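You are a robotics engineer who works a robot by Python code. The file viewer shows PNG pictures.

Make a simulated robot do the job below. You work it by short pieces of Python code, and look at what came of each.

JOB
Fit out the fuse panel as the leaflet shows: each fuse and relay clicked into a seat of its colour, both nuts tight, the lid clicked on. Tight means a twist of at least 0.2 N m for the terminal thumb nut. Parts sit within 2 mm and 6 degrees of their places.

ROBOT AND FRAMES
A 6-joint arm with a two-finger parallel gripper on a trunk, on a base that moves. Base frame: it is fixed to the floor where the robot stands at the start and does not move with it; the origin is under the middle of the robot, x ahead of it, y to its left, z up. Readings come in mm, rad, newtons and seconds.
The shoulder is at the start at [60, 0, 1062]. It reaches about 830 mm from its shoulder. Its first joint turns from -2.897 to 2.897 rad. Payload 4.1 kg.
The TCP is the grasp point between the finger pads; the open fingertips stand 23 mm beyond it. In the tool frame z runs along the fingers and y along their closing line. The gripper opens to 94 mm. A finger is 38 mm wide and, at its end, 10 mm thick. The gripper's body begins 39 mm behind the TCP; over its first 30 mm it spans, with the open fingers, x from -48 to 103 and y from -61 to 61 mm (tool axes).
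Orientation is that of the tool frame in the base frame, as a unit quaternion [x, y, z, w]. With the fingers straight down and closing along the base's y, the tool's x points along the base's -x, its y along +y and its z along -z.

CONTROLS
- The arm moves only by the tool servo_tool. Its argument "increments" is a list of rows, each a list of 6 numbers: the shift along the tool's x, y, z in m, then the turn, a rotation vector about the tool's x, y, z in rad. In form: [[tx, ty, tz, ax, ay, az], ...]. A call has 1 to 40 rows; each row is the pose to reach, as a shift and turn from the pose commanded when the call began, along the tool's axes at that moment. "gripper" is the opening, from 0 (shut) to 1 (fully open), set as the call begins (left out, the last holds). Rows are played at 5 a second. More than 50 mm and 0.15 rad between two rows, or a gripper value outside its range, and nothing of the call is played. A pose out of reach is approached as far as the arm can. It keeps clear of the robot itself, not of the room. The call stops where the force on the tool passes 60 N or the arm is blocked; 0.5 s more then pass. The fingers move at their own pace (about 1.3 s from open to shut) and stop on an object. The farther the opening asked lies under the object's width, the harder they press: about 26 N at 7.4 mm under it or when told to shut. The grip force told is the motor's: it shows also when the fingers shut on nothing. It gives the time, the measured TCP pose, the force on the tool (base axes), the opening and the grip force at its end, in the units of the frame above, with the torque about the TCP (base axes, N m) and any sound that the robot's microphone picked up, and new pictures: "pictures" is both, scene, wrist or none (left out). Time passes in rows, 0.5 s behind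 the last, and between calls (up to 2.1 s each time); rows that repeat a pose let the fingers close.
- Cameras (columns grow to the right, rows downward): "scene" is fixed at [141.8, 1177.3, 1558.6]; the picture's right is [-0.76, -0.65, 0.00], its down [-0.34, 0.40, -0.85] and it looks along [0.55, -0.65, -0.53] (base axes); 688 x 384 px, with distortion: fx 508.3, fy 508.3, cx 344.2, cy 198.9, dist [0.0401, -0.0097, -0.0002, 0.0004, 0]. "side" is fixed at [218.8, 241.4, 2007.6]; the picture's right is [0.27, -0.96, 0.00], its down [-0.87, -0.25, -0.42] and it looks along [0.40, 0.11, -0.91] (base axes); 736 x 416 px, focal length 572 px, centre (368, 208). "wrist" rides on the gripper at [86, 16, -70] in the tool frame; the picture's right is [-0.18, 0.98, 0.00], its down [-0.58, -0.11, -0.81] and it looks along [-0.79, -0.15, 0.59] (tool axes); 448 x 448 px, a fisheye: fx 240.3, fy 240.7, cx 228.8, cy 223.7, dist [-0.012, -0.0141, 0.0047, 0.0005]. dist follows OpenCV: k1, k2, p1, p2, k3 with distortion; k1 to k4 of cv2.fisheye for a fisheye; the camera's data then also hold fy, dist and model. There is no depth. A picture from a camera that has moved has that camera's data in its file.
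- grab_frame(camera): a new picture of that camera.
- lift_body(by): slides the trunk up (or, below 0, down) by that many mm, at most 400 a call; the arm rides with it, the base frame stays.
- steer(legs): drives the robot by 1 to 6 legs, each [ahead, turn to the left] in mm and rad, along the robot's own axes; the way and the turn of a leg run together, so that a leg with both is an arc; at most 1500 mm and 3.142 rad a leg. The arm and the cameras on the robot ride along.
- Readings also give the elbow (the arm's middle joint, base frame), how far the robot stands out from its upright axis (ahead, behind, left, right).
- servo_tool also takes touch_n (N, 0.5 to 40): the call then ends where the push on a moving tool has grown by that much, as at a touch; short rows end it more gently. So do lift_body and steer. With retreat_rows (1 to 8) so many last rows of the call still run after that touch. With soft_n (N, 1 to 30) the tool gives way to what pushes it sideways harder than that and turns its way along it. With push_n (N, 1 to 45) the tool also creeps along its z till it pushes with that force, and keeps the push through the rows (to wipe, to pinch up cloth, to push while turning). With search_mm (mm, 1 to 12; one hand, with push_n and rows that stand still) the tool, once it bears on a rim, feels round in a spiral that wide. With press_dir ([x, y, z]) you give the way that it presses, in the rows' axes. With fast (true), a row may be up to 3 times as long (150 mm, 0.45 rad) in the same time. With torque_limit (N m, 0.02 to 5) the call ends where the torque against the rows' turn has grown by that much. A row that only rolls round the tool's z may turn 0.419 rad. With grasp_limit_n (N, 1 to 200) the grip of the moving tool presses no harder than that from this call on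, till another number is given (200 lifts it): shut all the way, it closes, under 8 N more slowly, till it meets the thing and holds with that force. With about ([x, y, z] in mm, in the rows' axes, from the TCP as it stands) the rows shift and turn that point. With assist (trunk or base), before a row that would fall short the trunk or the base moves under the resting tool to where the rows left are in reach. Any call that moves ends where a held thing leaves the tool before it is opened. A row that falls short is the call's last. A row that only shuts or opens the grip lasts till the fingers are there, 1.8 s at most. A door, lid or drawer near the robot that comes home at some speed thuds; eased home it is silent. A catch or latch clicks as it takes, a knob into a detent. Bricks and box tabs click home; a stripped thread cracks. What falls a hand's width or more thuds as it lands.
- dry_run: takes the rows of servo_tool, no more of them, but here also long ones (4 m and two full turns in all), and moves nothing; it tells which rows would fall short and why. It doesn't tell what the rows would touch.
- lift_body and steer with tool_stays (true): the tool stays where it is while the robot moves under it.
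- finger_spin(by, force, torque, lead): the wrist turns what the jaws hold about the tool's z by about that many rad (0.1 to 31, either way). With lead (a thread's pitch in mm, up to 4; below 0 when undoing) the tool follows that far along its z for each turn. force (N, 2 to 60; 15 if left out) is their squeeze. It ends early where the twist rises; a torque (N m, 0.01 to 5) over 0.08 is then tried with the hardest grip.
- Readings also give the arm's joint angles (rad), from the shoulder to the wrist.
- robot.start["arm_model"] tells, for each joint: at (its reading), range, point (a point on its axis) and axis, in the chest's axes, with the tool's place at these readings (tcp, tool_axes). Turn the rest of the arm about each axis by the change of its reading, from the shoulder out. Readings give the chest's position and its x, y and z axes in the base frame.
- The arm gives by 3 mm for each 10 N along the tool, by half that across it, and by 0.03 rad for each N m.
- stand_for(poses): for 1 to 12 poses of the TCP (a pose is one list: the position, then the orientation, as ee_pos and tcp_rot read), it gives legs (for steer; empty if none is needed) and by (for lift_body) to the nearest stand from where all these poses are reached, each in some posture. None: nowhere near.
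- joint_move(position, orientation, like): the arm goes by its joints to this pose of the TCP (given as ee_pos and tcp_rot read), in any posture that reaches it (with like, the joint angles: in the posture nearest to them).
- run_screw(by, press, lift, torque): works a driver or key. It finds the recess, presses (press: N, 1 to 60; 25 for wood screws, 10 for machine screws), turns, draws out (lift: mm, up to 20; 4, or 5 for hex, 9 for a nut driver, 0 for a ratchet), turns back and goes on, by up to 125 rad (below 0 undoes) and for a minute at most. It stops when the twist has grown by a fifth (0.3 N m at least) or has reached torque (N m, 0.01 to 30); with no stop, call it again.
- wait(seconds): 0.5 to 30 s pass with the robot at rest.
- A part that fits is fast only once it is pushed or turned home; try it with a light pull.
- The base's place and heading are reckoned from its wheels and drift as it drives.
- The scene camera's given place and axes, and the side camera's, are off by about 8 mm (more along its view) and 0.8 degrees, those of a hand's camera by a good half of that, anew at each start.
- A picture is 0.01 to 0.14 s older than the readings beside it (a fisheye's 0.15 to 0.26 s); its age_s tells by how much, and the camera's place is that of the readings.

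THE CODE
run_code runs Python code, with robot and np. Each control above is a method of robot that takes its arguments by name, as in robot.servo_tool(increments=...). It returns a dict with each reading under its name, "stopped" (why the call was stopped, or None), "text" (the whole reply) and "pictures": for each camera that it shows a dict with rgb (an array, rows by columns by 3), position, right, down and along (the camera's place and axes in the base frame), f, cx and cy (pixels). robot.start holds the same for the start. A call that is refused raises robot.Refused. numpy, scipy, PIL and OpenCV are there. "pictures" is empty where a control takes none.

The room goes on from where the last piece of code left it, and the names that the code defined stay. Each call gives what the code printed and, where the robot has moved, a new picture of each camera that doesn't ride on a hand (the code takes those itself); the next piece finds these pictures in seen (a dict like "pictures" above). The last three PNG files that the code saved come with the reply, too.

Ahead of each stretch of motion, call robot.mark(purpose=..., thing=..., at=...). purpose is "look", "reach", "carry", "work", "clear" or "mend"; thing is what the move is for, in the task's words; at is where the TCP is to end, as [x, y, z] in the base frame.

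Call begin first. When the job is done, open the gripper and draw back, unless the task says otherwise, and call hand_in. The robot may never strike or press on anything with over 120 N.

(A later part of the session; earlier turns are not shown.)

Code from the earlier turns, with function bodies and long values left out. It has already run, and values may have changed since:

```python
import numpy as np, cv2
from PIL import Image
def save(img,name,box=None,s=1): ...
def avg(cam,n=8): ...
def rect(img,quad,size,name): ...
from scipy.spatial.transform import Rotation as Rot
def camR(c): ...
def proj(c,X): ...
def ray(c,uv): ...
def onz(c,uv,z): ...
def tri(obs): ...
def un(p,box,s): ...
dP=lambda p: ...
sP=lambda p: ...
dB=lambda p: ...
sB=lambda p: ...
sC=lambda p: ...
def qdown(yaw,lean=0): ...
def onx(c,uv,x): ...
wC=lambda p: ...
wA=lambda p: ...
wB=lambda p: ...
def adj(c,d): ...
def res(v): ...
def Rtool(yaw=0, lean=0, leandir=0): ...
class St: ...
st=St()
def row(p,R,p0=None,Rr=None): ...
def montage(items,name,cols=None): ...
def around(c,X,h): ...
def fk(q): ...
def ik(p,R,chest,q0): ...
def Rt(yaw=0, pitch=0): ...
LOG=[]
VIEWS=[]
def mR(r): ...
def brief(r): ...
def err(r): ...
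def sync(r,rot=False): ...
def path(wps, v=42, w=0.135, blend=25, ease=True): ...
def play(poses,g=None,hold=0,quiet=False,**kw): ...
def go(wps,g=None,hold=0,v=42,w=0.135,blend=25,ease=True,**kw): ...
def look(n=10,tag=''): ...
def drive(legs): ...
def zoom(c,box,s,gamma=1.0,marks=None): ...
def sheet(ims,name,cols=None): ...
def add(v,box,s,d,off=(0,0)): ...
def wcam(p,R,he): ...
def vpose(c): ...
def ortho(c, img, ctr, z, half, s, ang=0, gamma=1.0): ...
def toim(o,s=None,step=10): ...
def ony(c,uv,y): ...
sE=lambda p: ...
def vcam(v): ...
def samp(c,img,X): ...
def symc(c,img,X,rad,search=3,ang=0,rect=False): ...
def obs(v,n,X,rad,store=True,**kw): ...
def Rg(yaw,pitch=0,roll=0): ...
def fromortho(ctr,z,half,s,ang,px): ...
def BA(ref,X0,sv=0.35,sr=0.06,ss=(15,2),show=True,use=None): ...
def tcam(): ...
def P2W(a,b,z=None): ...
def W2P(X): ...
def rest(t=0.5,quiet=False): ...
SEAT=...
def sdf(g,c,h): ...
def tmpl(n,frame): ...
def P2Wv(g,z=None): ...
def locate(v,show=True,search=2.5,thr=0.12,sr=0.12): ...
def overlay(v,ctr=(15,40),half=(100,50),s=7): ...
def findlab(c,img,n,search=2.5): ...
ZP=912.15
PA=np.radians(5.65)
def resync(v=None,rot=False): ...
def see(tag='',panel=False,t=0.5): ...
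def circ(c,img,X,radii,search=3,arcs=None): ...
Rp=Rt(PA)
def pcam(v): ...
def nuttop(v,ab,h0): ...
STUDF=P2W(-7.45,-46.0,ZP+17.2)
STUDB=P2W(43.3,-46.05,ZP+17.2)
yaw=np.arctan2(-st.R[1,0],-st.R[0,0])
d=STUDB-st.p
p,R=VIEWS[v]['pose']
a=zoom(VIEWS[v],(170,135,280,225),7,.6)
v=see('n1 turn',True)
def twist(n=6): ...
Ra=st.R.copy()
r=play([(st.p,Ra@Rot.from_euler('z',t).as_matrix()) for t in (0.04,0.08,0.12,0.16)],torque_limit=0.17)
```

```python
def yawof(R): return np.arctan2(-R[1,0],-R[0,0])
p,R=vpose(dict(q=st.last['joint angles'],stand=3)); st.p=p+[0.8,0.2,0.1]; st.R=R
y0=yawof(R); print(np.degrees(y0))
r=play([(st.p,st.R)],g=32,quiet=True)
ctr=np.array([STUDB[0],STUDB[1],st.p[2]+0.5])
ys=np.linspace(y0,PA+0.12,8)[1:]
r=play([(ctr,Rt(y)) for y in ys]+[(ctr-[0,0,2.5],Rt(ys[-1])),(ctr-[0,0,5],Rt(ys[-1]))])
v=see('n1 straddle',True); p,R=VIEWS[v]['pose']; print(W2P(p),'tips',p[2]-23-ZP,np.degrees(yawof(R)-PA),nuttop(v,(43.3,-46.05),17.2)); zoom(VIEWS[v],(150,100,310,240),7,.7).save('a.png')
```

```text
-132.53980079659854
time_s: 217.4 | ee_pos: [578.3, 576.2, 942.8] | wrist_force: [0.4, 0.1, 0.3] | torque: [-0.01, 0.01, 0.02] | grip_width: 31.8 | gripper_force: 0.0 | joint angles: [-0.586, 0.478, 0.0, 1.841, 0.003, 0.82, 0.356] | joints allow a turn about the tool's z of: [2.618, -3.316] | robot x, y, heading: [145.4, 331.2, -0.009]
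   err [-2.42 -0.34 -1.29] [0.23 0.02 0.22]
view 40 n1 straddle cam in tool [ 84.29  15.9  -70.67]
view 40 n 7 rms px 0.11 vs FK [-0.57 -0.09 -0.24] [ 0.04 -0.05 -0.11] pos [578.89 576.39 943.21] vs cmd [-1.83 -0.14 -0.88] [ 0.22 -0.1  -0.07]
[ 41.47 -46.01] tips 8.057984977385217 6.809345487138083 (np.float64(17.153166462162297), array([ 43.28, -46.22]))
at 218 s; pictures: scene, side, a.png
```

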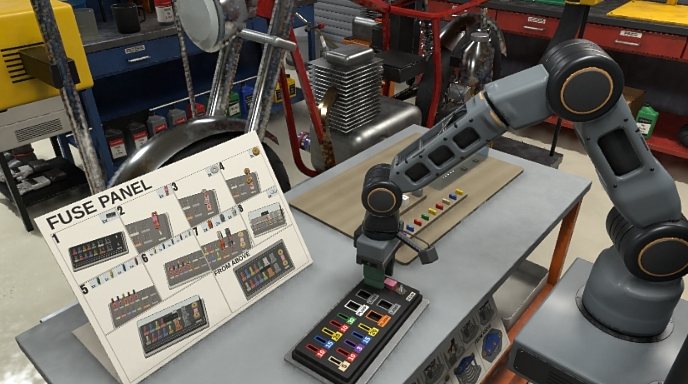

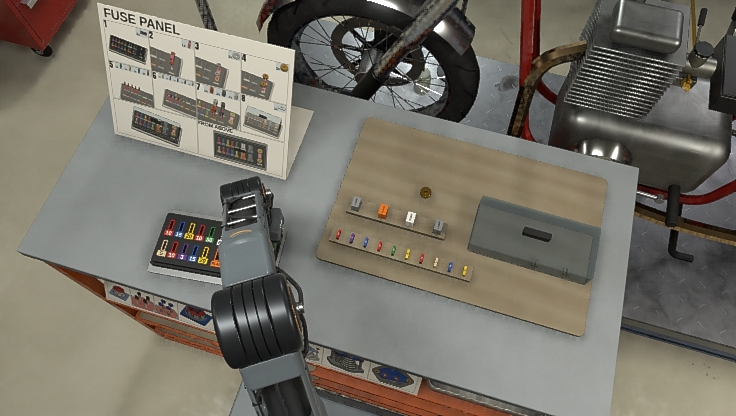

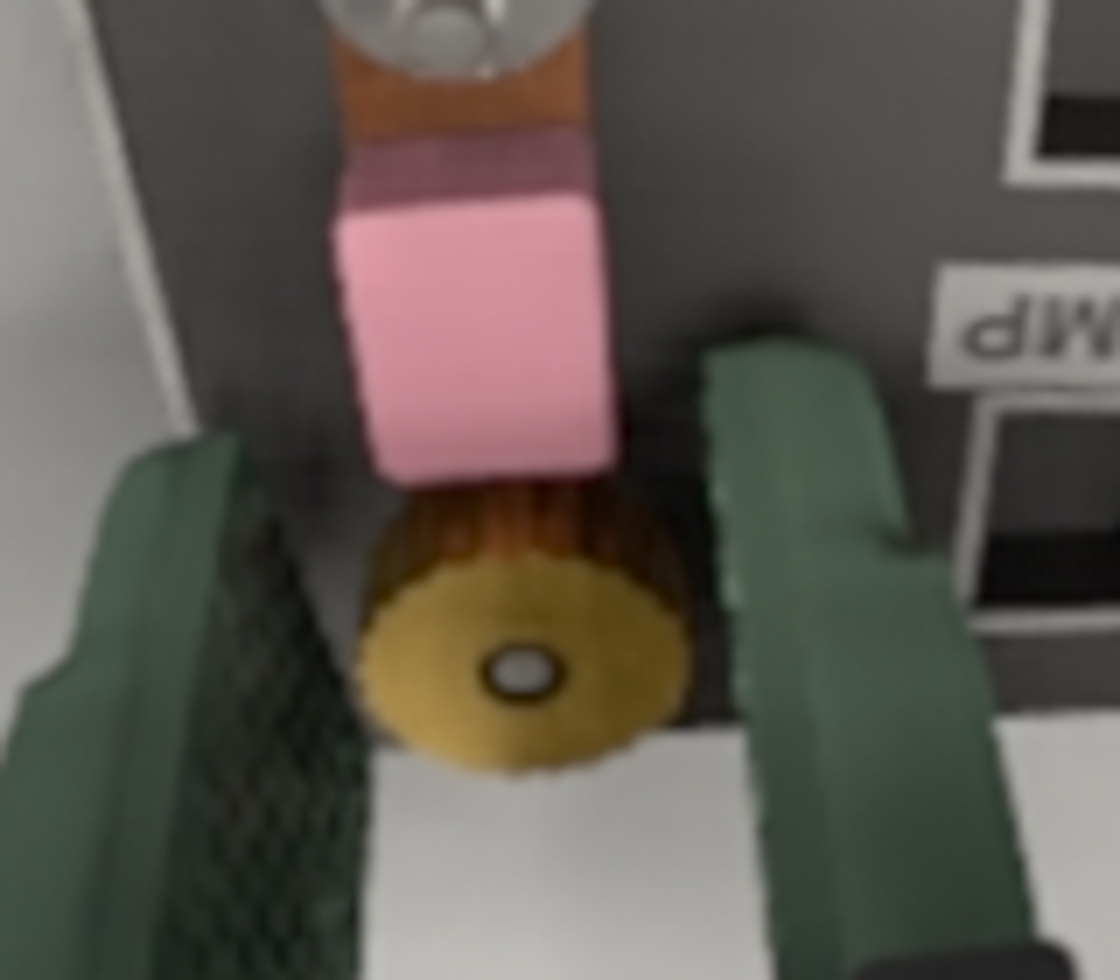

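```python
resync(); st.R=Rt(yawof(VIEWS[v]['pose'][1]))
r=play([(st.p,st.R)],g=0)
def turn(angles,ax,**kw):
    p0,Ra=st.p.copy(),st.R.copy(); o=Ra.T@(np.array([ax[0],ax[1],p0[2]])-p0); c=p0+Ra@o
    Rs=[Ra@Rot.from_euler('z',t).as_matrix() for t in angles]
    return play([(c-R@o,R) for R in Rs],**kw)
r=turn(np.linspace(0,0.26,6)[1:],STUDB,torque_limit=0.25)
```

```text
time_s: 218.6 | ee_pos: [578.8, 576.0, 942.7] | wrist_force: [-0.1, 1.5, -0.3] | mean force: [0.11, 1.08, -0.02] | torque: [0.11, 0.01, 0.02] | grip_width: 23.5 | gripper_force: 25.6 | joint angles: [-0.585, 0.478, 0.0, 1.841, 0.005, 0.82, 0.356] | joints allow a turn about the tool's z of: [2.618, -3.316] | robot x, y, heading: [145.4, 331.2, -0.009]
   err [-0.09 -0.39 -0.51] [0.23 0.02 0.17]
time_s: 221.1 | ee_pos: [578.3, 576.3, 942.6] | wrist_force: [0.1, -0.7, -0.8] | torque: [0.02, 0.01, 0.27] | grip_width: 23.6 | gripper_force: 26.1 | joint angles: [-0.588, 0.48, 0.0, 1.838, 0.0, 0.824, 0.609] | joints allow a turn about the tool's z of: [2.269, -3.491] | robot x, y, heading: [145.4, 331.2, -0.009]
   err [-0.62 -0.57 -0.61] [0.   0.11 0.72]
at 221 s; pictures: scene, side
```

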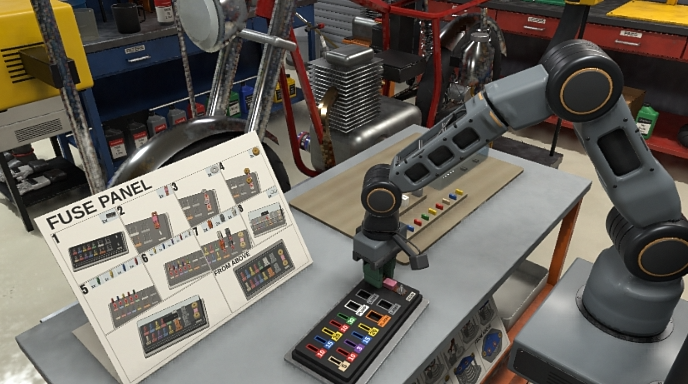

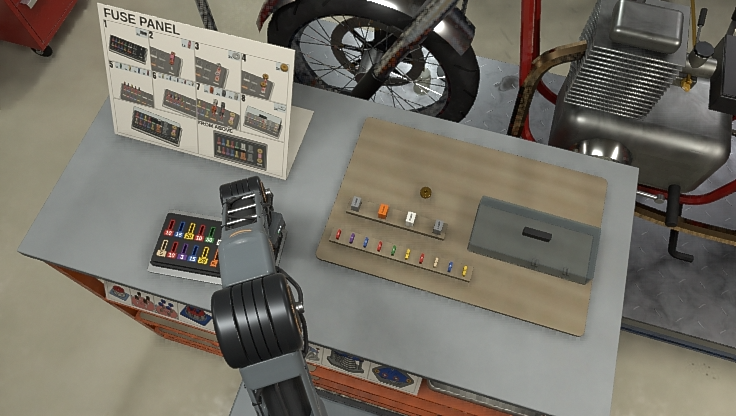

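```python
T=[]
for i in range(5):
    r=rest(0.5,True); T.append(r['torque'][2])
print(T,r['mean force'],r['joint angles'])
c=look(tag='n1 tight'); v=len(VIEWS)-1; locate(v); p,R=VIEWS[v]['pose']; print(W2P(p),np.degrees(yawof(R)-PA),nuttop(v,(43.3,-46.05),17.2))
for sy in (1,-1): print('finger corner',W2P(p+R@[18.5,sy*12,20]))
zoom(c,(150,100,310,240),7,.7).save('a.png')
```

```text
[0.12, 0.09, 0.15, 0.14, 0.08] [0.09, -0.79, 0.67] [-0.588, 0.48, 0.0, 1.838, 0.0, 0.824, 0.614]
view 41 n1 tight cam in tool [ 85.44  16.31 -69.53]
view 41 n 5 rms px 0.15 vs FK [-0.4  -0.35 -0.21] [ 0.01 -0.08 -0.17] pos [578.95 576.66 943.15] vs cmd [ 0.03 -0.21 -0.05] [-0.   -0.06  0.4 ]
[ 41.55 -45.75] -7.686221644268264 (np.float64(17.47083442438907), array([ 43.12, -46.42]))
finger corner [ 24.84 -31.39]
finger corner [ 21.63 -55.17]
at 224 s; pictures: scene, side, a.png
```

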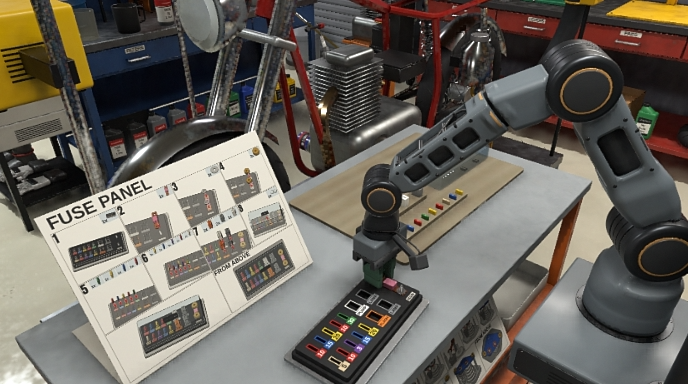

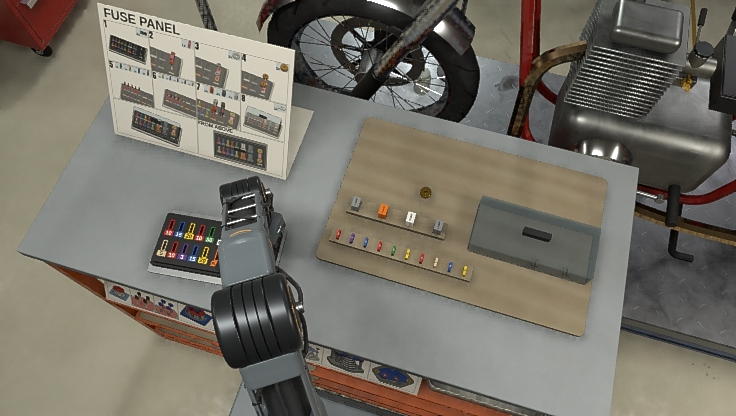

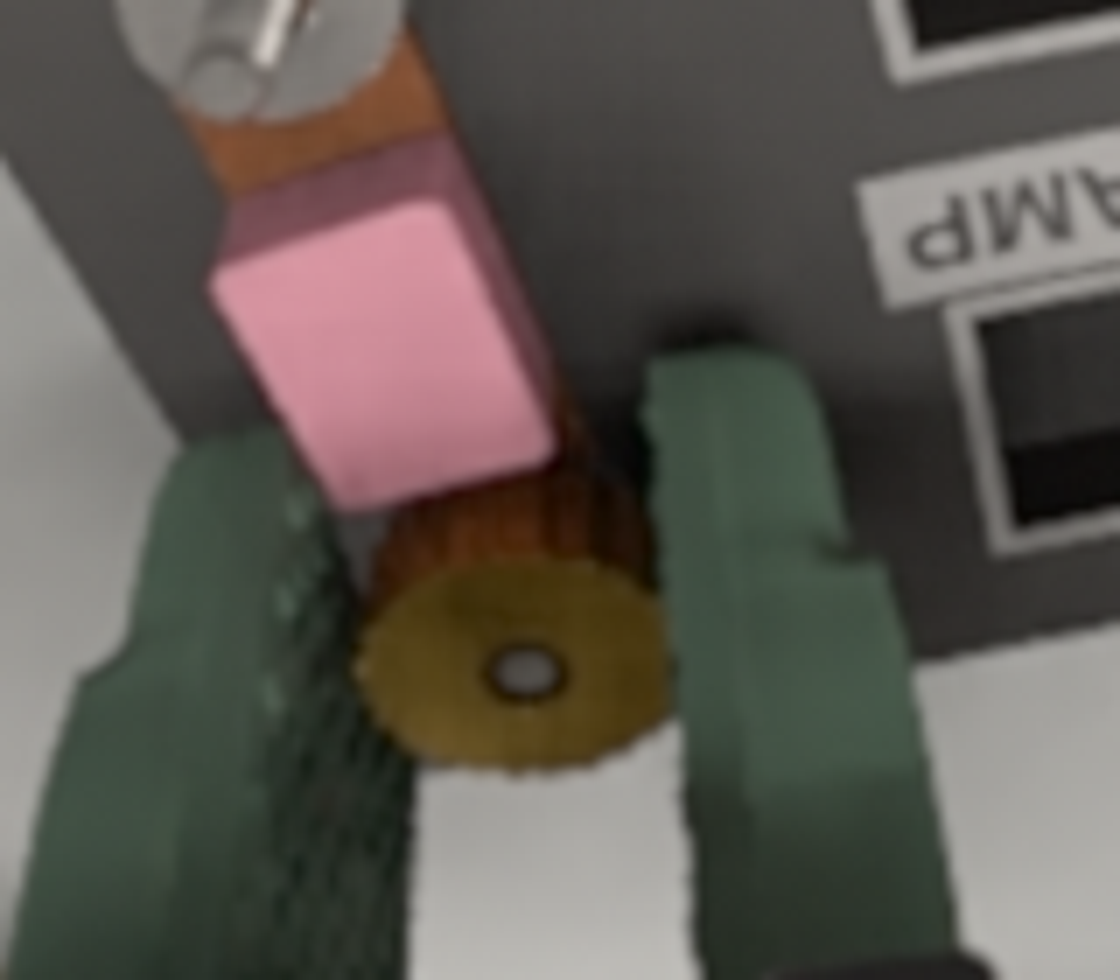

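```python
def rim(v,ab,h,c=None):
    c=c or pcam(v); o,s=circ(c,VIEWS[v]['rgb'],P2W(*ab,ZP+h),(12,3.2),1.2)
    th=np.radians(np.arange(0,360,0.5)); rs=np.arange(10.0,13.6,0.1)
    I=np.array([samp(c,VIEWS[v]['rgb'],o+np.c_[r*np.cos(th),r*np.sin(th),0*th]) for r in rs]); return th,rs,I
from scipy.ndimage import gaussian_filter1d
ims=[]
for w,h in ((35,19.3),(37,17.1),(38,17.15),(39,17.2),(40,17.15),(41,17.3)):
    th,rs,I=rim(w,(43.3,-46.05),h); ims.append(Image.fromarray((255*(np.clip(I,0,255)/255)**.6).astype(np.uint8)).resize((1440,144),Image.BICUBIC))
    far=np.arctan2(*(P2W(43.3,-46.05)-pcam(w)['position'])[[1,0]]); wgt=np.cos((th-far+np.pi)%(2*np.pi)-np.pi); wgt=np.clip(wgt-0.35,0,1)
    s=I[(rs>11.2)&(rs<12.6)].mean((0,2)); s=s-gaussian_filter1d(s,16,mode='wrap')
    sp={n:(s*wgt*np.exp(-1j*n*th)).sum()/wgt.sum() for n in range(16,41)}
    nb=max(sp,key=lambda n:abs(sp[n])); print(w,nb,{n:(round(abs(sp[n]),2),round(-np.degrees(np.angle(sp[n]))/n,1)) for n in (23,24,25,26,28,30)})
sheet(ims,'a.png',1)
```

```text
35 25 {23: (np.float64(1.46), np.float64(-2.9)), 24: (np.float64(2.1), np.float64(-6.8)), 25: (np.float64(2.14), np.float64(4.0)), 26: (np.float64(1.6), np.float64(0.0)), 28: (np.float64(0.14), np.float64(3.1)), 30: (np.float64(0.61), np.float64(4.8))}
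37 22 {23: (np.float64(2.45), np.float64(-0.6)), 24: (np.float64(2.1), np.float64(-3.6)), 25: (np.float64(1.74), np.float64(-6.5)), 26: (np.float64(1.44), np.float64(4.8)), 28: (np.float64(0.77), np.float64(0.6)), 30: (np.float64(0.58), np.float64(-2.2))}
38 23 {23: (np.float64(2.16), np.float64(-1.0)), 24: (np.float64(1.96), np.float64(-3.7)), 25: (np.float64(1.71), np.float64(-6.3)), 26: (np.float64(1.46), np.float64(5.2)), 28: (np.float64(0.82), np.float64(-0.3)), 30: (np.float64(0.4), np.float64(5.4))}
39 18 {23: (np.float64(1.37), np.float64(-1.7)), 24: (np.float64(1.02), np.float64(-6.4)), 25: (np.float64(0.69), np.float64(4.8)), 26: (np.float64(0.76), np.float64(1.2)), 28: (np.float64(0.37), np.float64(5.8)), 30: (np.float64(0.26), np.float64(0.1))}
40 23 {23: (np.float64(2.42), np.float64(5.2)), 24: (np.float64(2.08), np.float64(5.5)), 25: (np.float64(1.54), np.float64(5.8)), 26: (np.float64(1.05), np.float64(6.1)), 28: (np.float64(0.53), np.float64(5.7)), 30: (np.float64(0.5), np.float64(5.3))}
41 24 {23: (np.float64(2.64), np.float64(7.1)), 24: (np.float64(2.98), np.float64(6.8)), 25: (np.float64(2.86), np.float64(6.2)), 26: (np.float64(2.26), np.float64(5.4)), 28: (np.float64(0.88), np.float64(2.4)), 30: (np.float64(0.69), np.float64(-0.3))}
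at 224 s; pictures: a.png
```

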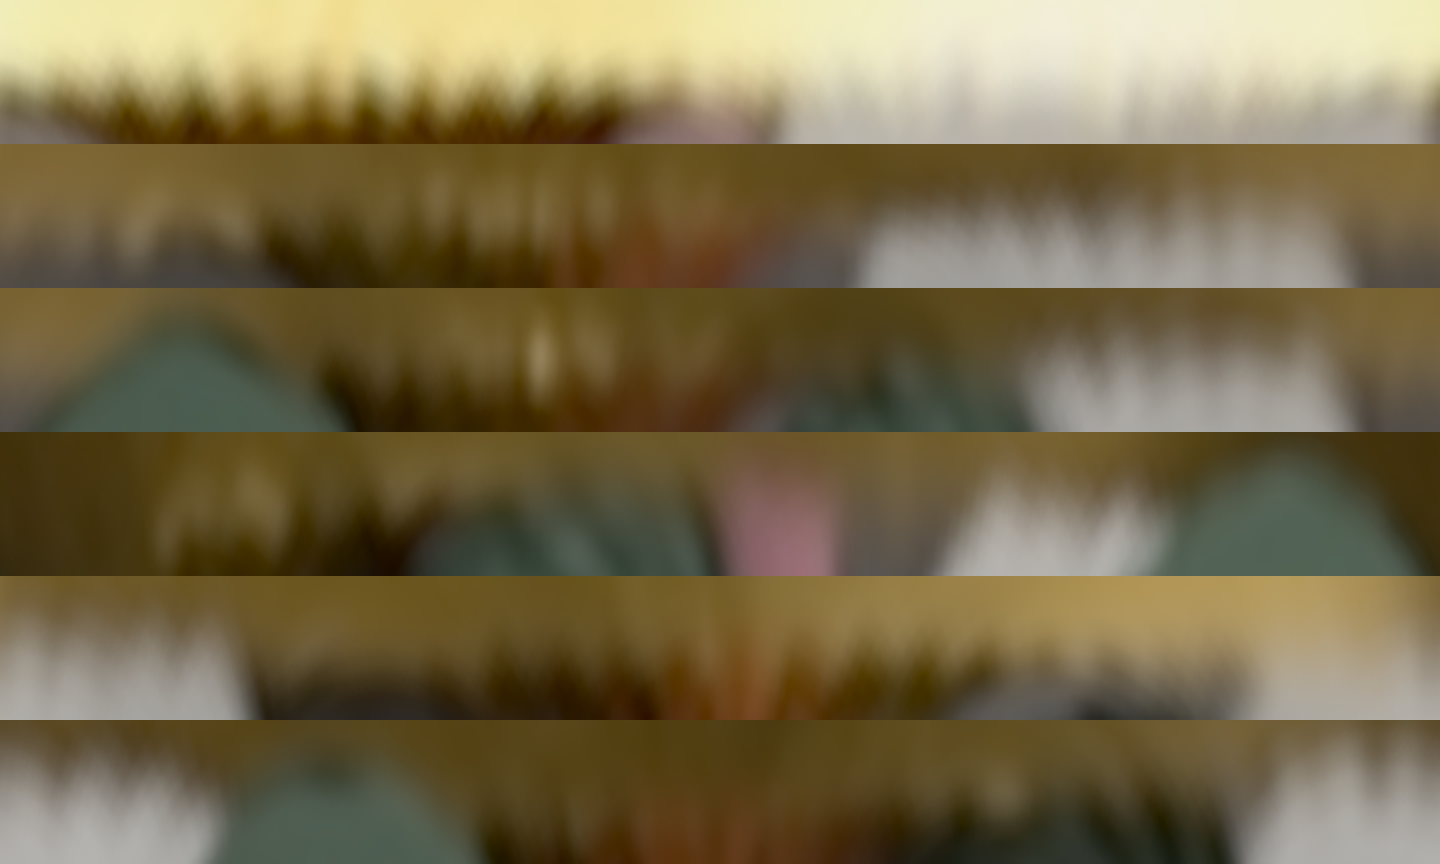

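```python
def phase(v,ab,h=17.2):
    th,rs,I=rim(v,ab,h); far=np.arctan2(*(P2W(*ab)-pcam(v)['position'])[[1,0]]); wgt=np.clip(np.cos(th-far)-0.6,0,1)
    s=I[(rs>11.2)&(rs<12.6)].mean((0,2)); s=s-gaussian_filter1d(s,16,mode='wrap'); z=(s*wgt*np.exp(-24j*th)).sum()/wgt.sum()
    return round(abs(z),2),round(-np.degrees(np.angle(z))/24,1)
def gripose(ax,yaw,offx,tips):
    R=Rt(yaw); p=np.array([ax[0],ax[1],ZP+tips+23])-R@[offx,0,0]; return p,R
resync(); st.R=Rt(yawof(VIEWS[-1]['pose'][1])-0.005)
r=play([(st.p,st.R)],g=30,quiet=True)
r=go([gripose(STUDB,PA+0.19,6,8.5)],v=4,w=0.15,quiet=True)
r=play([(st.p,st.R)],g=0,quiet=True)
v=see('n1 regrip2',True); p,R=VIEWS[v]['pose']; print(W2P(p),np.degrees(yawof(R)-PA),phase(v,(43.3,-46.05)),st.last['torque'],st.last['mean force'])
a=zoom(VIEWS[v],(160,110,300,240),5,.7)
r=turn(np.linspace(0,0.37,7)[1:],STUDB,torque_limit=0.32)
v=see('n1 turn2',True); p,R=VIEWS[v]['pose']; print(W2P(p),np.degrees(yawof(R)-PA),phase(v,(43.3,-46.05)),st.last['torque'],st.last['mean force'])
sheet([a,zoom(VIEWS[v],(160,110,300,240),5,.7)],'a.png'); print([phase(w,(43.3,-46.05)) for w in (40,41)])
```

```text
view 42 n1 regrip2 cam in tool [ 84.9   15.17 -71.56]
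view 42 n 7 rms px 0.12 vs FK [-0.06 -0.13  0.35] [ 0.   -0.09 -0.07] pos [586.84 578.35 943.23] vs cmd [ 0.36  0.1  -0.42] [-0.06  0.17  0.01]
[ 49.56 -44.85] 10.899939880224526 (np.float64(2.78), np.float64(4.2)) [-0.01, 0.07, -0.02] [-1.4, 0.83, 0.42]
time_s: 230.2 | ee_pos: [586.4, 575.8, 942.4] | wrist_force: [-0.4, -0.9, -2.5] | torque: [0.07, -0.07, 0.22] | grip_width: 23.7 | gripper_force: 25.7 | joint angles: [-0.578, 0.496, 0.0, 1.81, 0.0, 0.836, 0.641] | joints allow a turn about the tool's z of: [2.269, -3.665] | robot x, y, heading: [145.4, 331.2, -0.009]
   err [-0.3  -0.25 -1.25] [-0.11  0.    0.42]
view 43 n1 turn2 cam in tool [ 85.24  16.2  -70.04]
view 43 n 4 rms px 0.13 vs FK [ 0.25 -0.34 -0.05] [-0.03 -0.05 -0.23] pos [587.15 576.2  943.28] vs cmd [ 0.45  0.16 -0.37] [-0.13  0.11  0.38]
[ 49.66 -47.01] -9.929558972463106 (np.float64(1.93), np.float64(4.2)) [0.03, 0.02, 0.08] [-0.51, -0.87, -2.89]
[(np.float64(2.44), np.float64(5.2)), (np.float64(3.42), np.float64(6.8))]
at 231 s; pictures: scene, side, a.png
```

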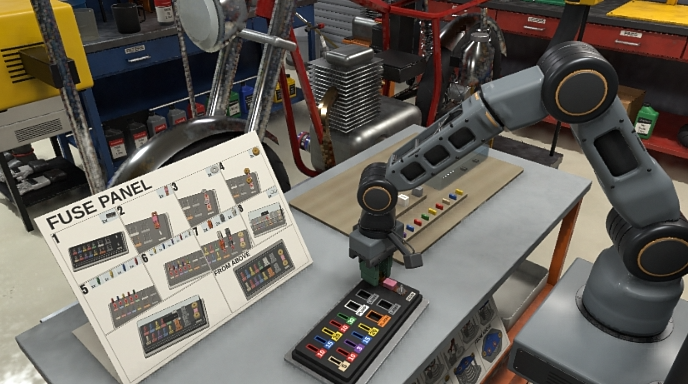

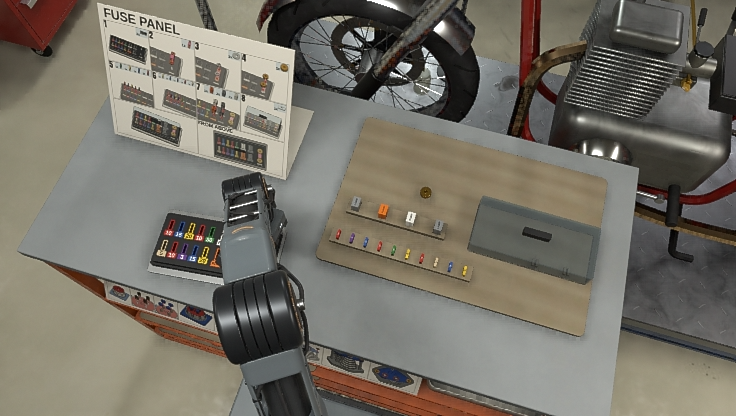

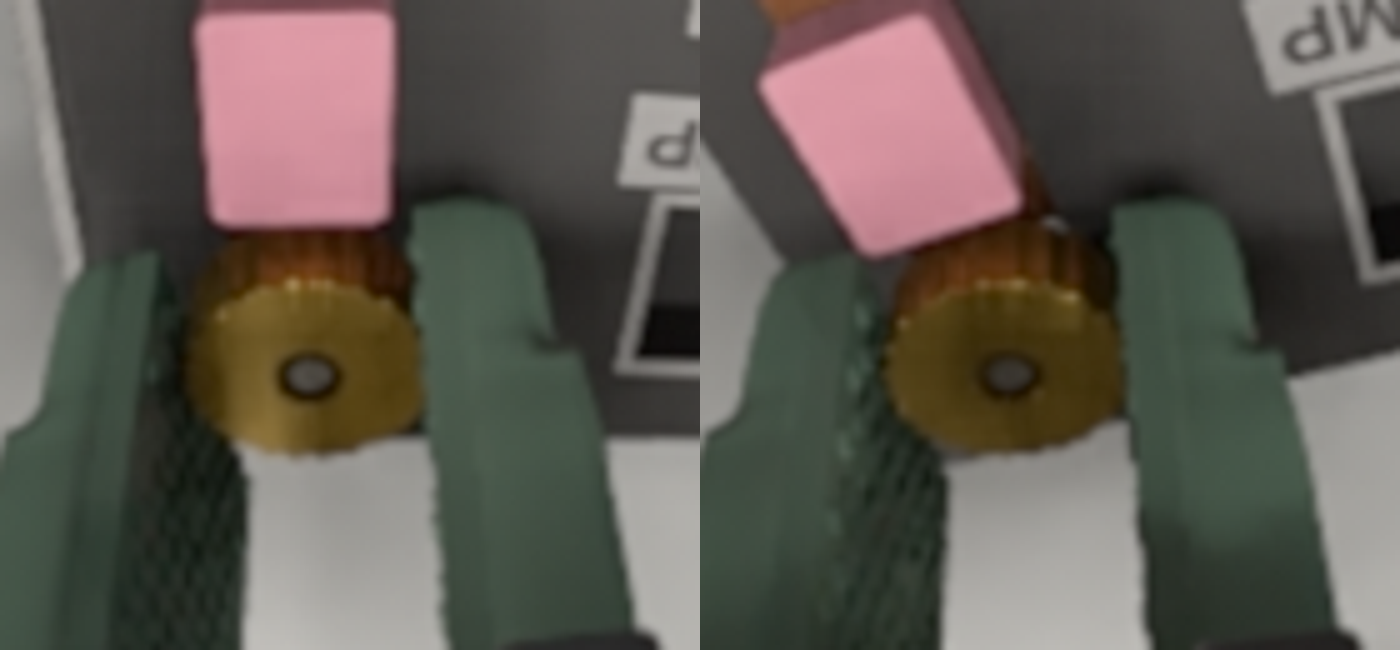

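```python
resync(); st.R=Rt(yawof(VIEWS[-1]['pose'][1]))
robot.mark(purpose='clear',thing='terminal thumb nut',at=list(st.p+[0,0,30]))
r=play([(st.p,st.R)],g=33,quiet=True)
n2=onz(vcam(19),un((903,170),(0,0),2.5),902.7); n2,s=circ(vcam(19),VIEWS[19]['rgb'],n2,(12,3.2),2); print(n2,s)
Rw=Rt(0); pg=n2-Rw@[0,0,17.5]
robot.mark(purpose='reach',thing='terminal thumb nut',at=list(pg))
r=go([(st.p+[0,0,32],st.R),(pg+[-12,14,48],Rw),(pg+[0,0,16],Rw)],blend=16)
v=see('pre nut2'); zoom(VIEWS[v],(0,0,448,448),2,.8).save('a.png')
o,s=circ(vcam(v),VIEWS[v]['rgb'],n2,(12,3.2)); print(o,s)
```

```text
[789.87 285.8  902.7 ] 14.009879112243652
time_s: 235.3 | ee_pos: [789.5, 283.8, 936.6] | wrist_force: [0.2, -0.5, -0.3] | torque: [0.03, 0.02, -0.02] | grip_width: 32.8 | gripper_force: 0.0 | joint angles: [0.073, 0.904, 0.0, 1.114, 0.002, 1.127, -0.072] | joints allow a turn about the tool's z of: [2.967, -2.793] | robot x, y, heading: [145.4, 331.2, -0.009]
   err [-0.37 -2.    0.4 ] [ 0.11  0.11 -0.57]
view 44 pre nut2 cam in tool [ 85.71  16.89 -70.39]
FK [789.77 284.36 937.96] vs cmd [-0.09 -1.44  1.76] [ 0.01  0.08 -0.44] ee [-0.37 -1.7   0.5 ] F [-0.11, 0.31, 0.0]
[791.03 284.96 902.7 ] 9.743335723876953
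at 236 s; pictures: scene, side, a.png
```

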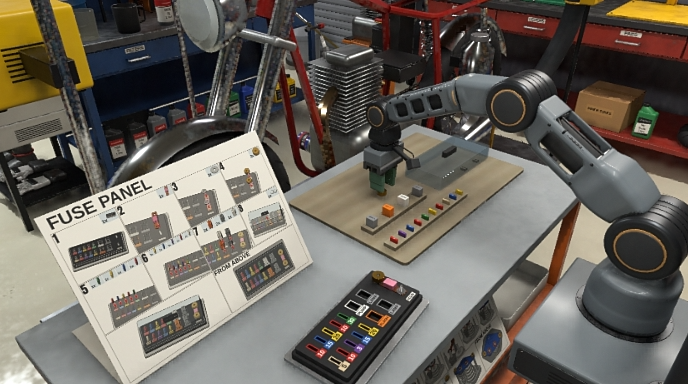

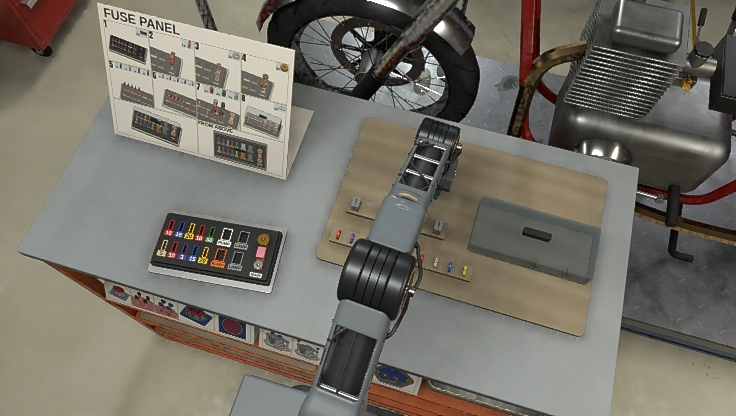

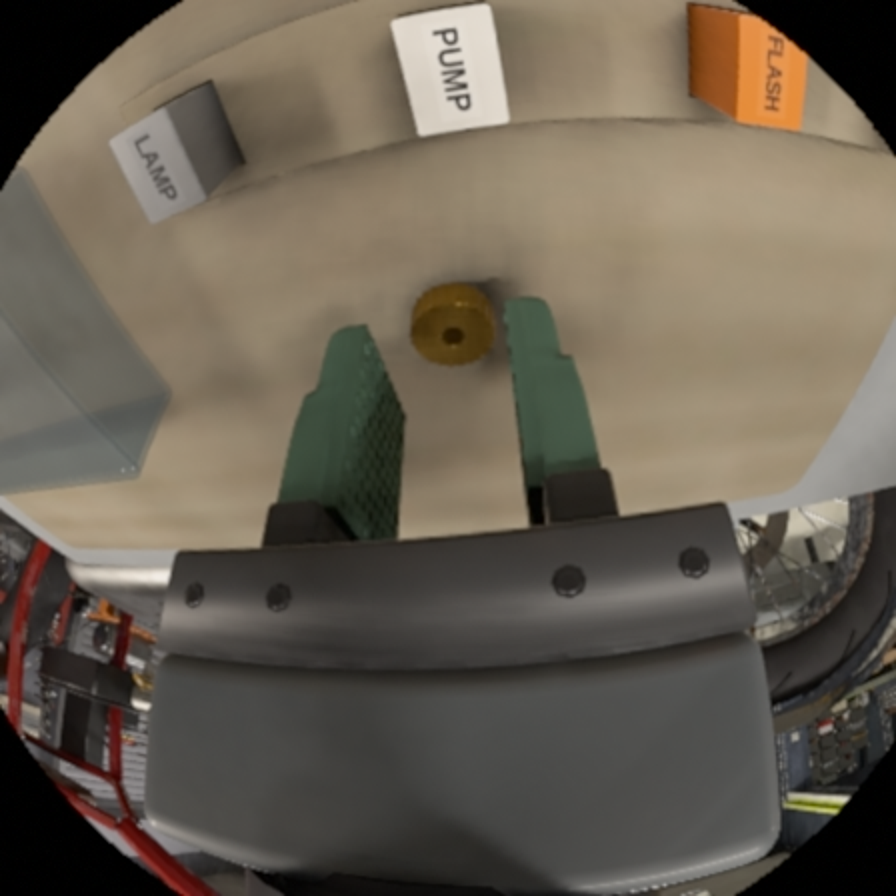

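```python
st.p=st.p+0.7*(vpose(VIEWS[v])[0]-st.p)
pg=np.array([790.6,285.2,921.2])
r=go([(pg+[0,0,9],Rw),(pg,Rw)],v=4.5,ease=False,blend=1,touch_n=4)
v=see('at nut2'); zoom(VIEWS[v],(160,120,290,230),6,.7).save('a.png')
o2,s=circ(vcam(v),VIEWS[v]['rgb'],o,(12,3.2)); p,R=vpose(VIEWS[v]); ot=R.T@(o2-p); print(o2,s,ot)
if np.hypot(*ot[:2])<1.2:
    resync(); r=play([(st.p,st.R)],g=0)
    c=look(6,'grip nut2'); zt=p[2]-902.7; o,s=circ(tcam(),c['rgb'],[0,0,zt],(12,3.2),2.4); print(o,s)
```

```text
time_s: 236.9 | ee_pos: [790.2, 285.1, 918.4] | wrist_force: [-0.1, -0.1, -0.1] | torque: [-0.02, -0.01, -0.01] | grip_width: 32.8 | gripper_force: 0.0 | joint angles: [0.072, 0.93, 0.0, 1.121, 0.002, 1.094, -0.07] | joints allow a turn about the tool's z of: [2.967, -2.793] | robot x, y, heading: [145.4, 331.2, -0.009]
   err [-0.4 -0.1 -2.8] [ 0.11  0.11 -0.57]
view 45 at nut2 cam in tool [ 85.31  16.79 -71.1 ]
FK [790.13 285.24 920.2 ] vs cmd [-0.47  0.04 -1.  ] [ 0.11  0.13 -0.55] ee [-0.5 -0.1 -2.4] F [-0.18, 0.11, 0.08]
[790.42 285.24 902.7 ] 9.350748062133789 [-0.33 -0.03 17.5 ]
time_s: 238.2 | ee_pos: [790.1, 285.1, 918.8] | wrist_force: [-0.6, -0.7, 0.3] | mean force: [-0.11, 0.24, 0.17] | torque: [0.04, 0.01, -0.03] | grip_width: 23.5 | gripper_force: 26.4 | joint angles: [0.072, 0.929, 0.0, 1.121, 0.002, 1.094, -0.075] | joints allow a turn about the tool's z of: [2.967, -2.793] | robot x, y, heading: [145.4, 331.2, -0.009]
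   err [-0.03 -0.14 -1.4 ] [ 0.11  0.11 -0.23]
view 46 grip nut2 cam in tool [ 86.91  15.5  -72.2 ]
[-0.35 -0.24 17.5 ] 8.35087776184082
at 238 s; pictures: scene, side, a.png
```

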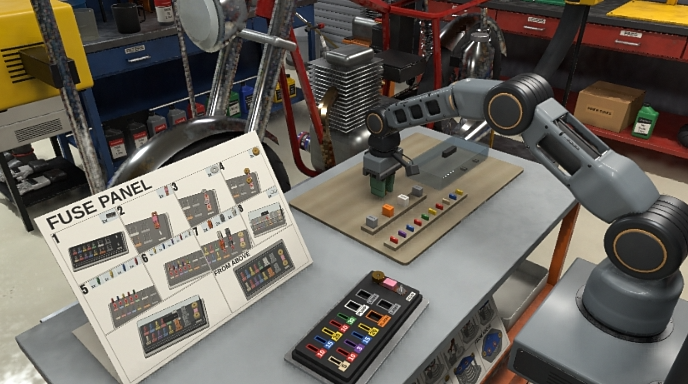

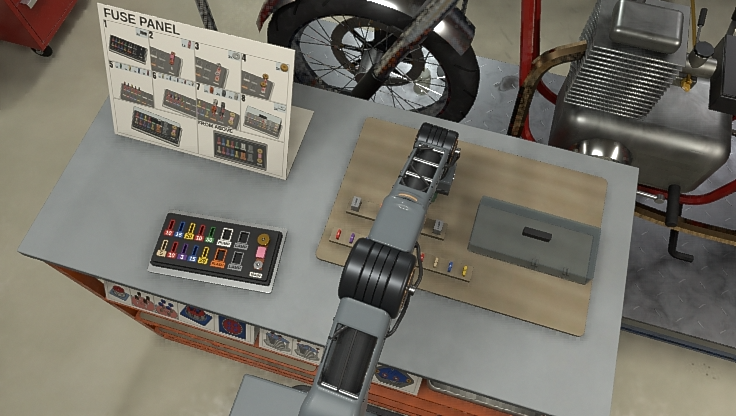

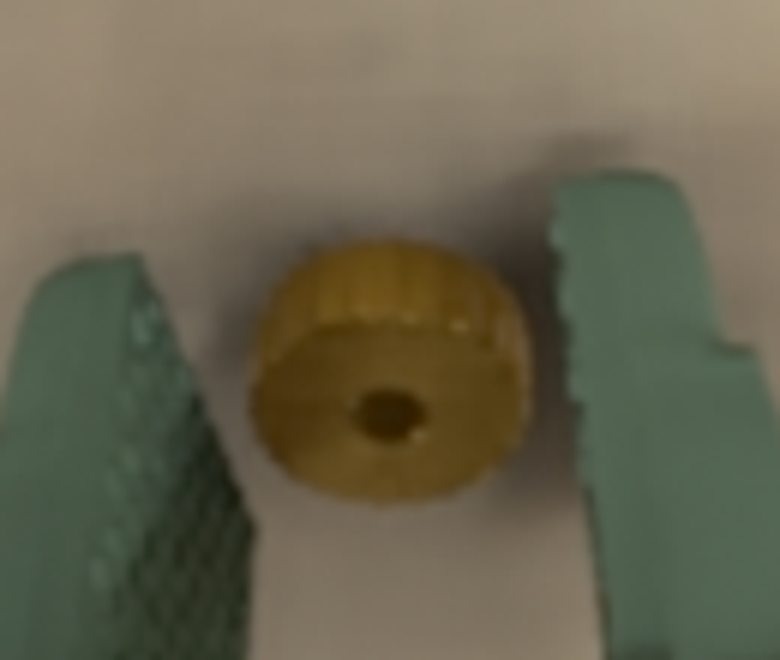

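```python
nt=np.array([o[0],o[1],zt+13.6]); tgt=STUDF+[0,0,7]-Rp@nt
robot.mark(purpose='carry',thing='terminal thumb nut',at=list(tgt-[0,0,16]))
r=go([(st.p+[0,0,22],st.R),(st.p+[-12,14,58],st.R),(tgt+[8,-14,16],Rp),(tgt,Rp)],blend=14,v=38)
v=see('hover n2',True); zoom(VIEWS[v],(150,100,310,240),6,.7).save('a.png')
o,s=circ(tcam(),VIEWS[v]['rgb'],o,(12,3.2),1.6); print(o,s)
p,R=VIEWS[v]['pose']; print(W2P(p+R@o),(p+R@o)[2]-ZP)
```

```text
time_s: 241.5 | ee_pos: [530.8, 572.6, 966.9] | wrist_force: [0.0, 0.2, -0.2] | torque: [0.02, 0.0, -0.02] | grip_width: 23.5 | gripper_force: 26.2 | joint angles: [-0.646, 0.325, 0.0, 1.993, -0.002, 0.822, 0.548] | joints allow a turn about the tool's z of: [2.443, -3.491] | robot x, y, heading: [145.4, 331.2, -0.009]
   err [ 0.95  0.8  -0.55] [-0.11 -0.12 -0.38]
view 47 hover n2 cam in tool [ 84.8   16.43 -69.9 ]
view 47 n 10 rms px 0.12 vs FK [0.05 0.6  0.11] [ 0.19 -0.06 -0.03] pos [530.9  572.56 967.04] vs cmd [ 1.06  0.77 -0.41] [ 0.1  -0.09 -0.48]
[-0.22 -0.29 17.5 ] 10.614492416381836
[ -6.42 -45.36] 37.38865725400319
at 242 s; pictures: scene, side, a.png
```

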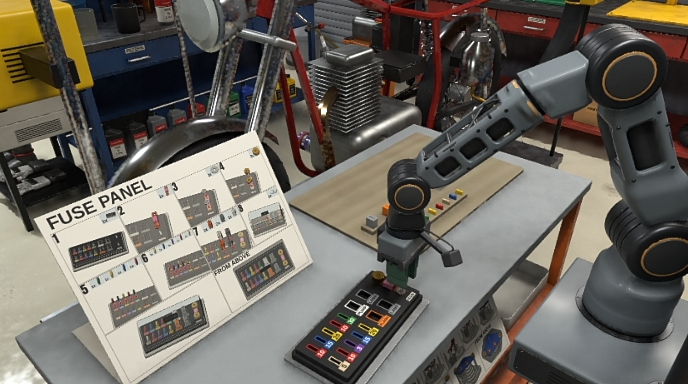

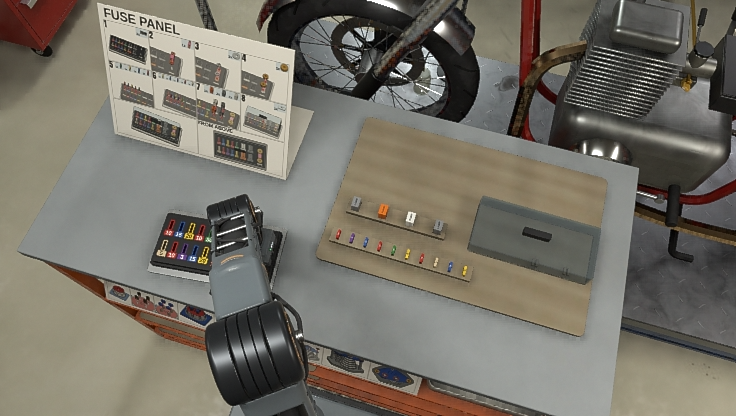

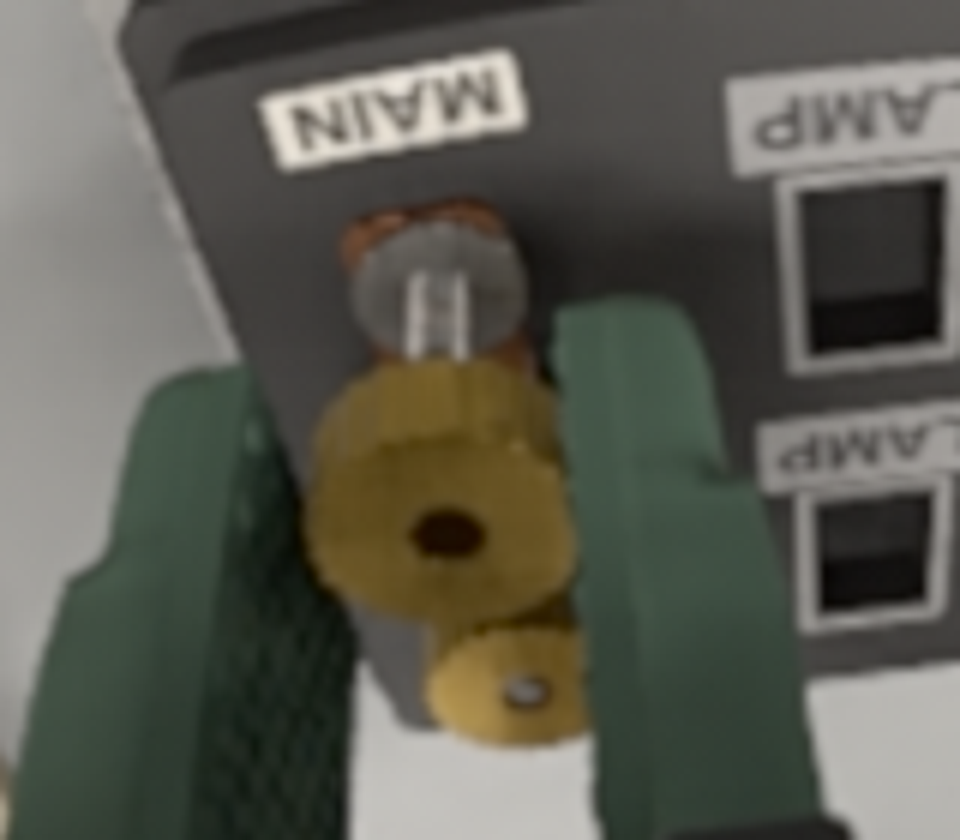

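```python
resync(); nt=o.copy()
d=0.8*(STUDF-(p+R@o)); d[2]=0
r=go([(st.p+d+[0,0,-3],Rp),(st.p+d+[0,0,-17],Rp)],v=2.5,ease=False,blend=1,touch_n=6)
v=see('n2 touch',True)
o,s=circ(tcam(),VIEWS[v]['rgb'],nt,(12,3.2),1.2); p,R=VIEWS[v]['pose']; print(o,W2P(p+R@o),'nut top',(p+R@o)[2]-ZP,st.last['mean force'])
a=zoom(VIEWS[v],(160,110,300,240),5,.7); a.save('a.png')
if (p+R@o)[2]-ZP<29.6:
    resync(); robot.mark(purpose='work',thing='terminal thumb nut',at=[STUDF[0],STUDF[1],ZP+36.3])
    ax=p+R@o; d=STUDF-ax; d[2]=0; ax=ax+0.7*d
    Rs=[Rp@Rot.from_euler('z',t).as_matrix() for t in np.linspace(0,2.25,8)[1:]]
    r=play([(ax-Ra@o,Ra) for Ra in Rs],push_n=3,torque_limit=0.15)
    v=see('n2 first stroke',True); p,R=VIEWS[v]['pose']; print(W2P(p),'tips',p[2]-23-ZP,nuttop(v,(-7.45,-46),21.5),st.last['mean force'],st.last['joint angles'])
    sheet([a,zoom(VIEWS[v],(160,110,300,240),5,.7)],'a.png')
```

```text
time_s: 244.1 | ee_pos: [528.8, 572.1, 951.4] | wrist_force: [-0.1, -1.1, 1.5] | torque: [-0.06, 0.01, 0.02] | grip_width: 23.5 | gripper_force: 25.8 | joint angles: [-0.646, 0.354, 0.0, 2.011, -0.003, 0.775, 0.55] | joints allow a turn about the tool's z of: [2.443, -3.491] | robot x, y, heading: [145.4, 331.2, -0.009] | stopped in row 7: the force on the tool changed by as much as was asked; the commanded pose now lies on the row's line, as far along as the tool got
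   err [0. 0. 0.] [-0.22 -0.13 -0.38]
view 48 n2 touch cam in tool [ 83.84  15.9  -69.32]
view 48 n 10 rms px 0.12 vs FK [ 0.65 -1.   -0.19] [ 0.1  -0.05 -0.02] pos [530.08 571.79 950.45] vs cmd [ 1.28 -0.31 -0.95] [-0.01 -0.1  -0.42]
[-0.14 -0.52 17.5 ] [ -7.39 -46.31] nut top 20.79900417997544 [0.11, -2.74, 0.32]
time_s: 246.5 | ee_pos: [528.5, 572.0, 951.0] | wrist_force: [-2.8, -1.0, 1.4] | torque: [-0.04, -0.01, 0.03] | grip_width: 23.5 | gripper_force: 26.1 | joint angles: [-0.644, 0.358, 0.0, 2.005, 0.0, 0.784, 2.786] | joints allow a turn about the tool's z of: [0.175, -5.76] | robot x, y, heading: [145.4, 331.2, -0.009]
   err [0. 0. 0.] [-0.11  0.2   0.24]
view 49 n2 first stroke cam in tool [ 86.41  17.11 -70.02]
too few labels ['flash']
Traceback (most recent call last):
  File "code76", line 13, in <module>
    v=see('n2 first stroke',True); p,R=VIEWS[v]['pose']; print(W2P(p),'tips',p[2]-23-ZP,nuttop(v,(-7.45,-46),21.5),st.last['mean force'],st.last['joint angles'])
                                       ~~~~~~~~^^^^^^^^
KeyError: 'pose'
at 247 s; pictures: scene, side, a.png
```

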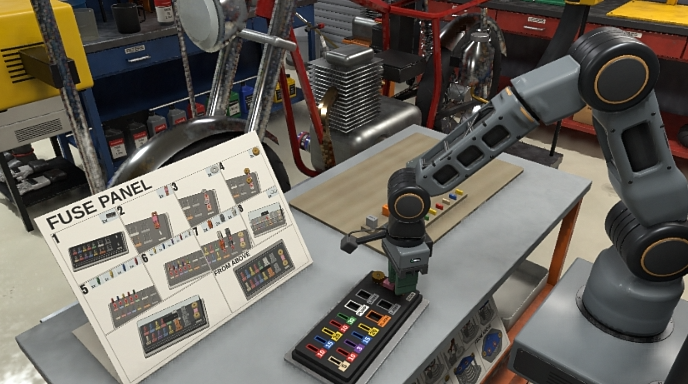

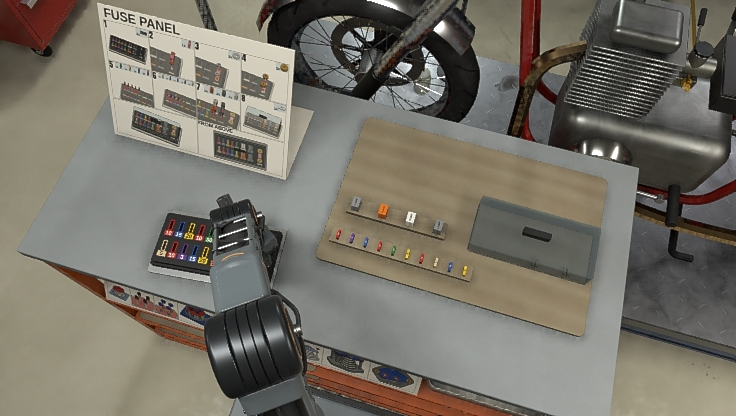

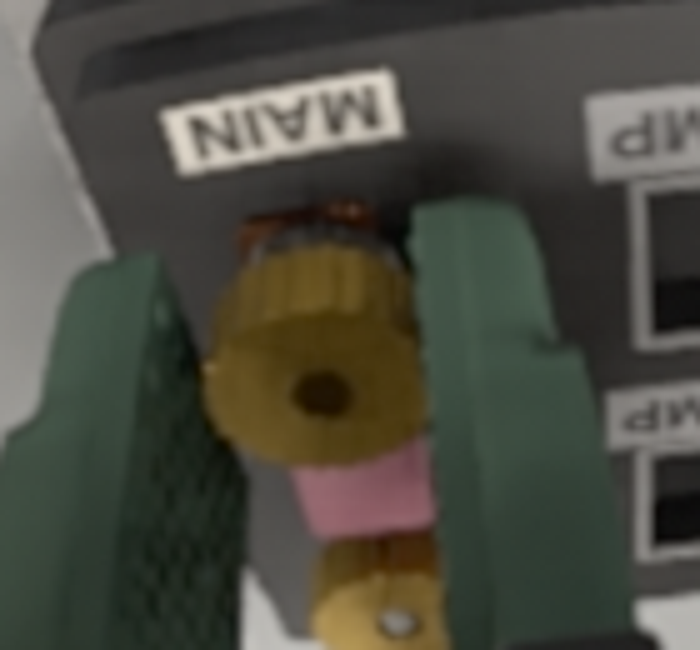

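```python
zoom(VIEWS[49],(0,0,448,448),2.5,.8).save('a.png')
c=vcam(49)
for n in list(SEAT)+['MAIN']:
    o_=findlab(c,VIEWS[49]['rgb'],n,2.4)
    if o_: print(n,round(o_[2],3),o_[3])
print(vpose(VIEWS[49])[0],W2P(vpose(VIEWS[49])[0]),vpose(VIEWS[49])[0][2]-23-ZP,st.last['mean force'])
```

```text
lampf 0.232 [-0.99  0.32]
flash 0.058 [-0.78 -0.02]
MAIN 0.981 [-0.54  2.42]
[529.39 571.52 950.11] [ -8.28 -45.99] 14.963681727456901 [-2.01, -2.32, 0.57]
at 247 s; pictures: a.png
```

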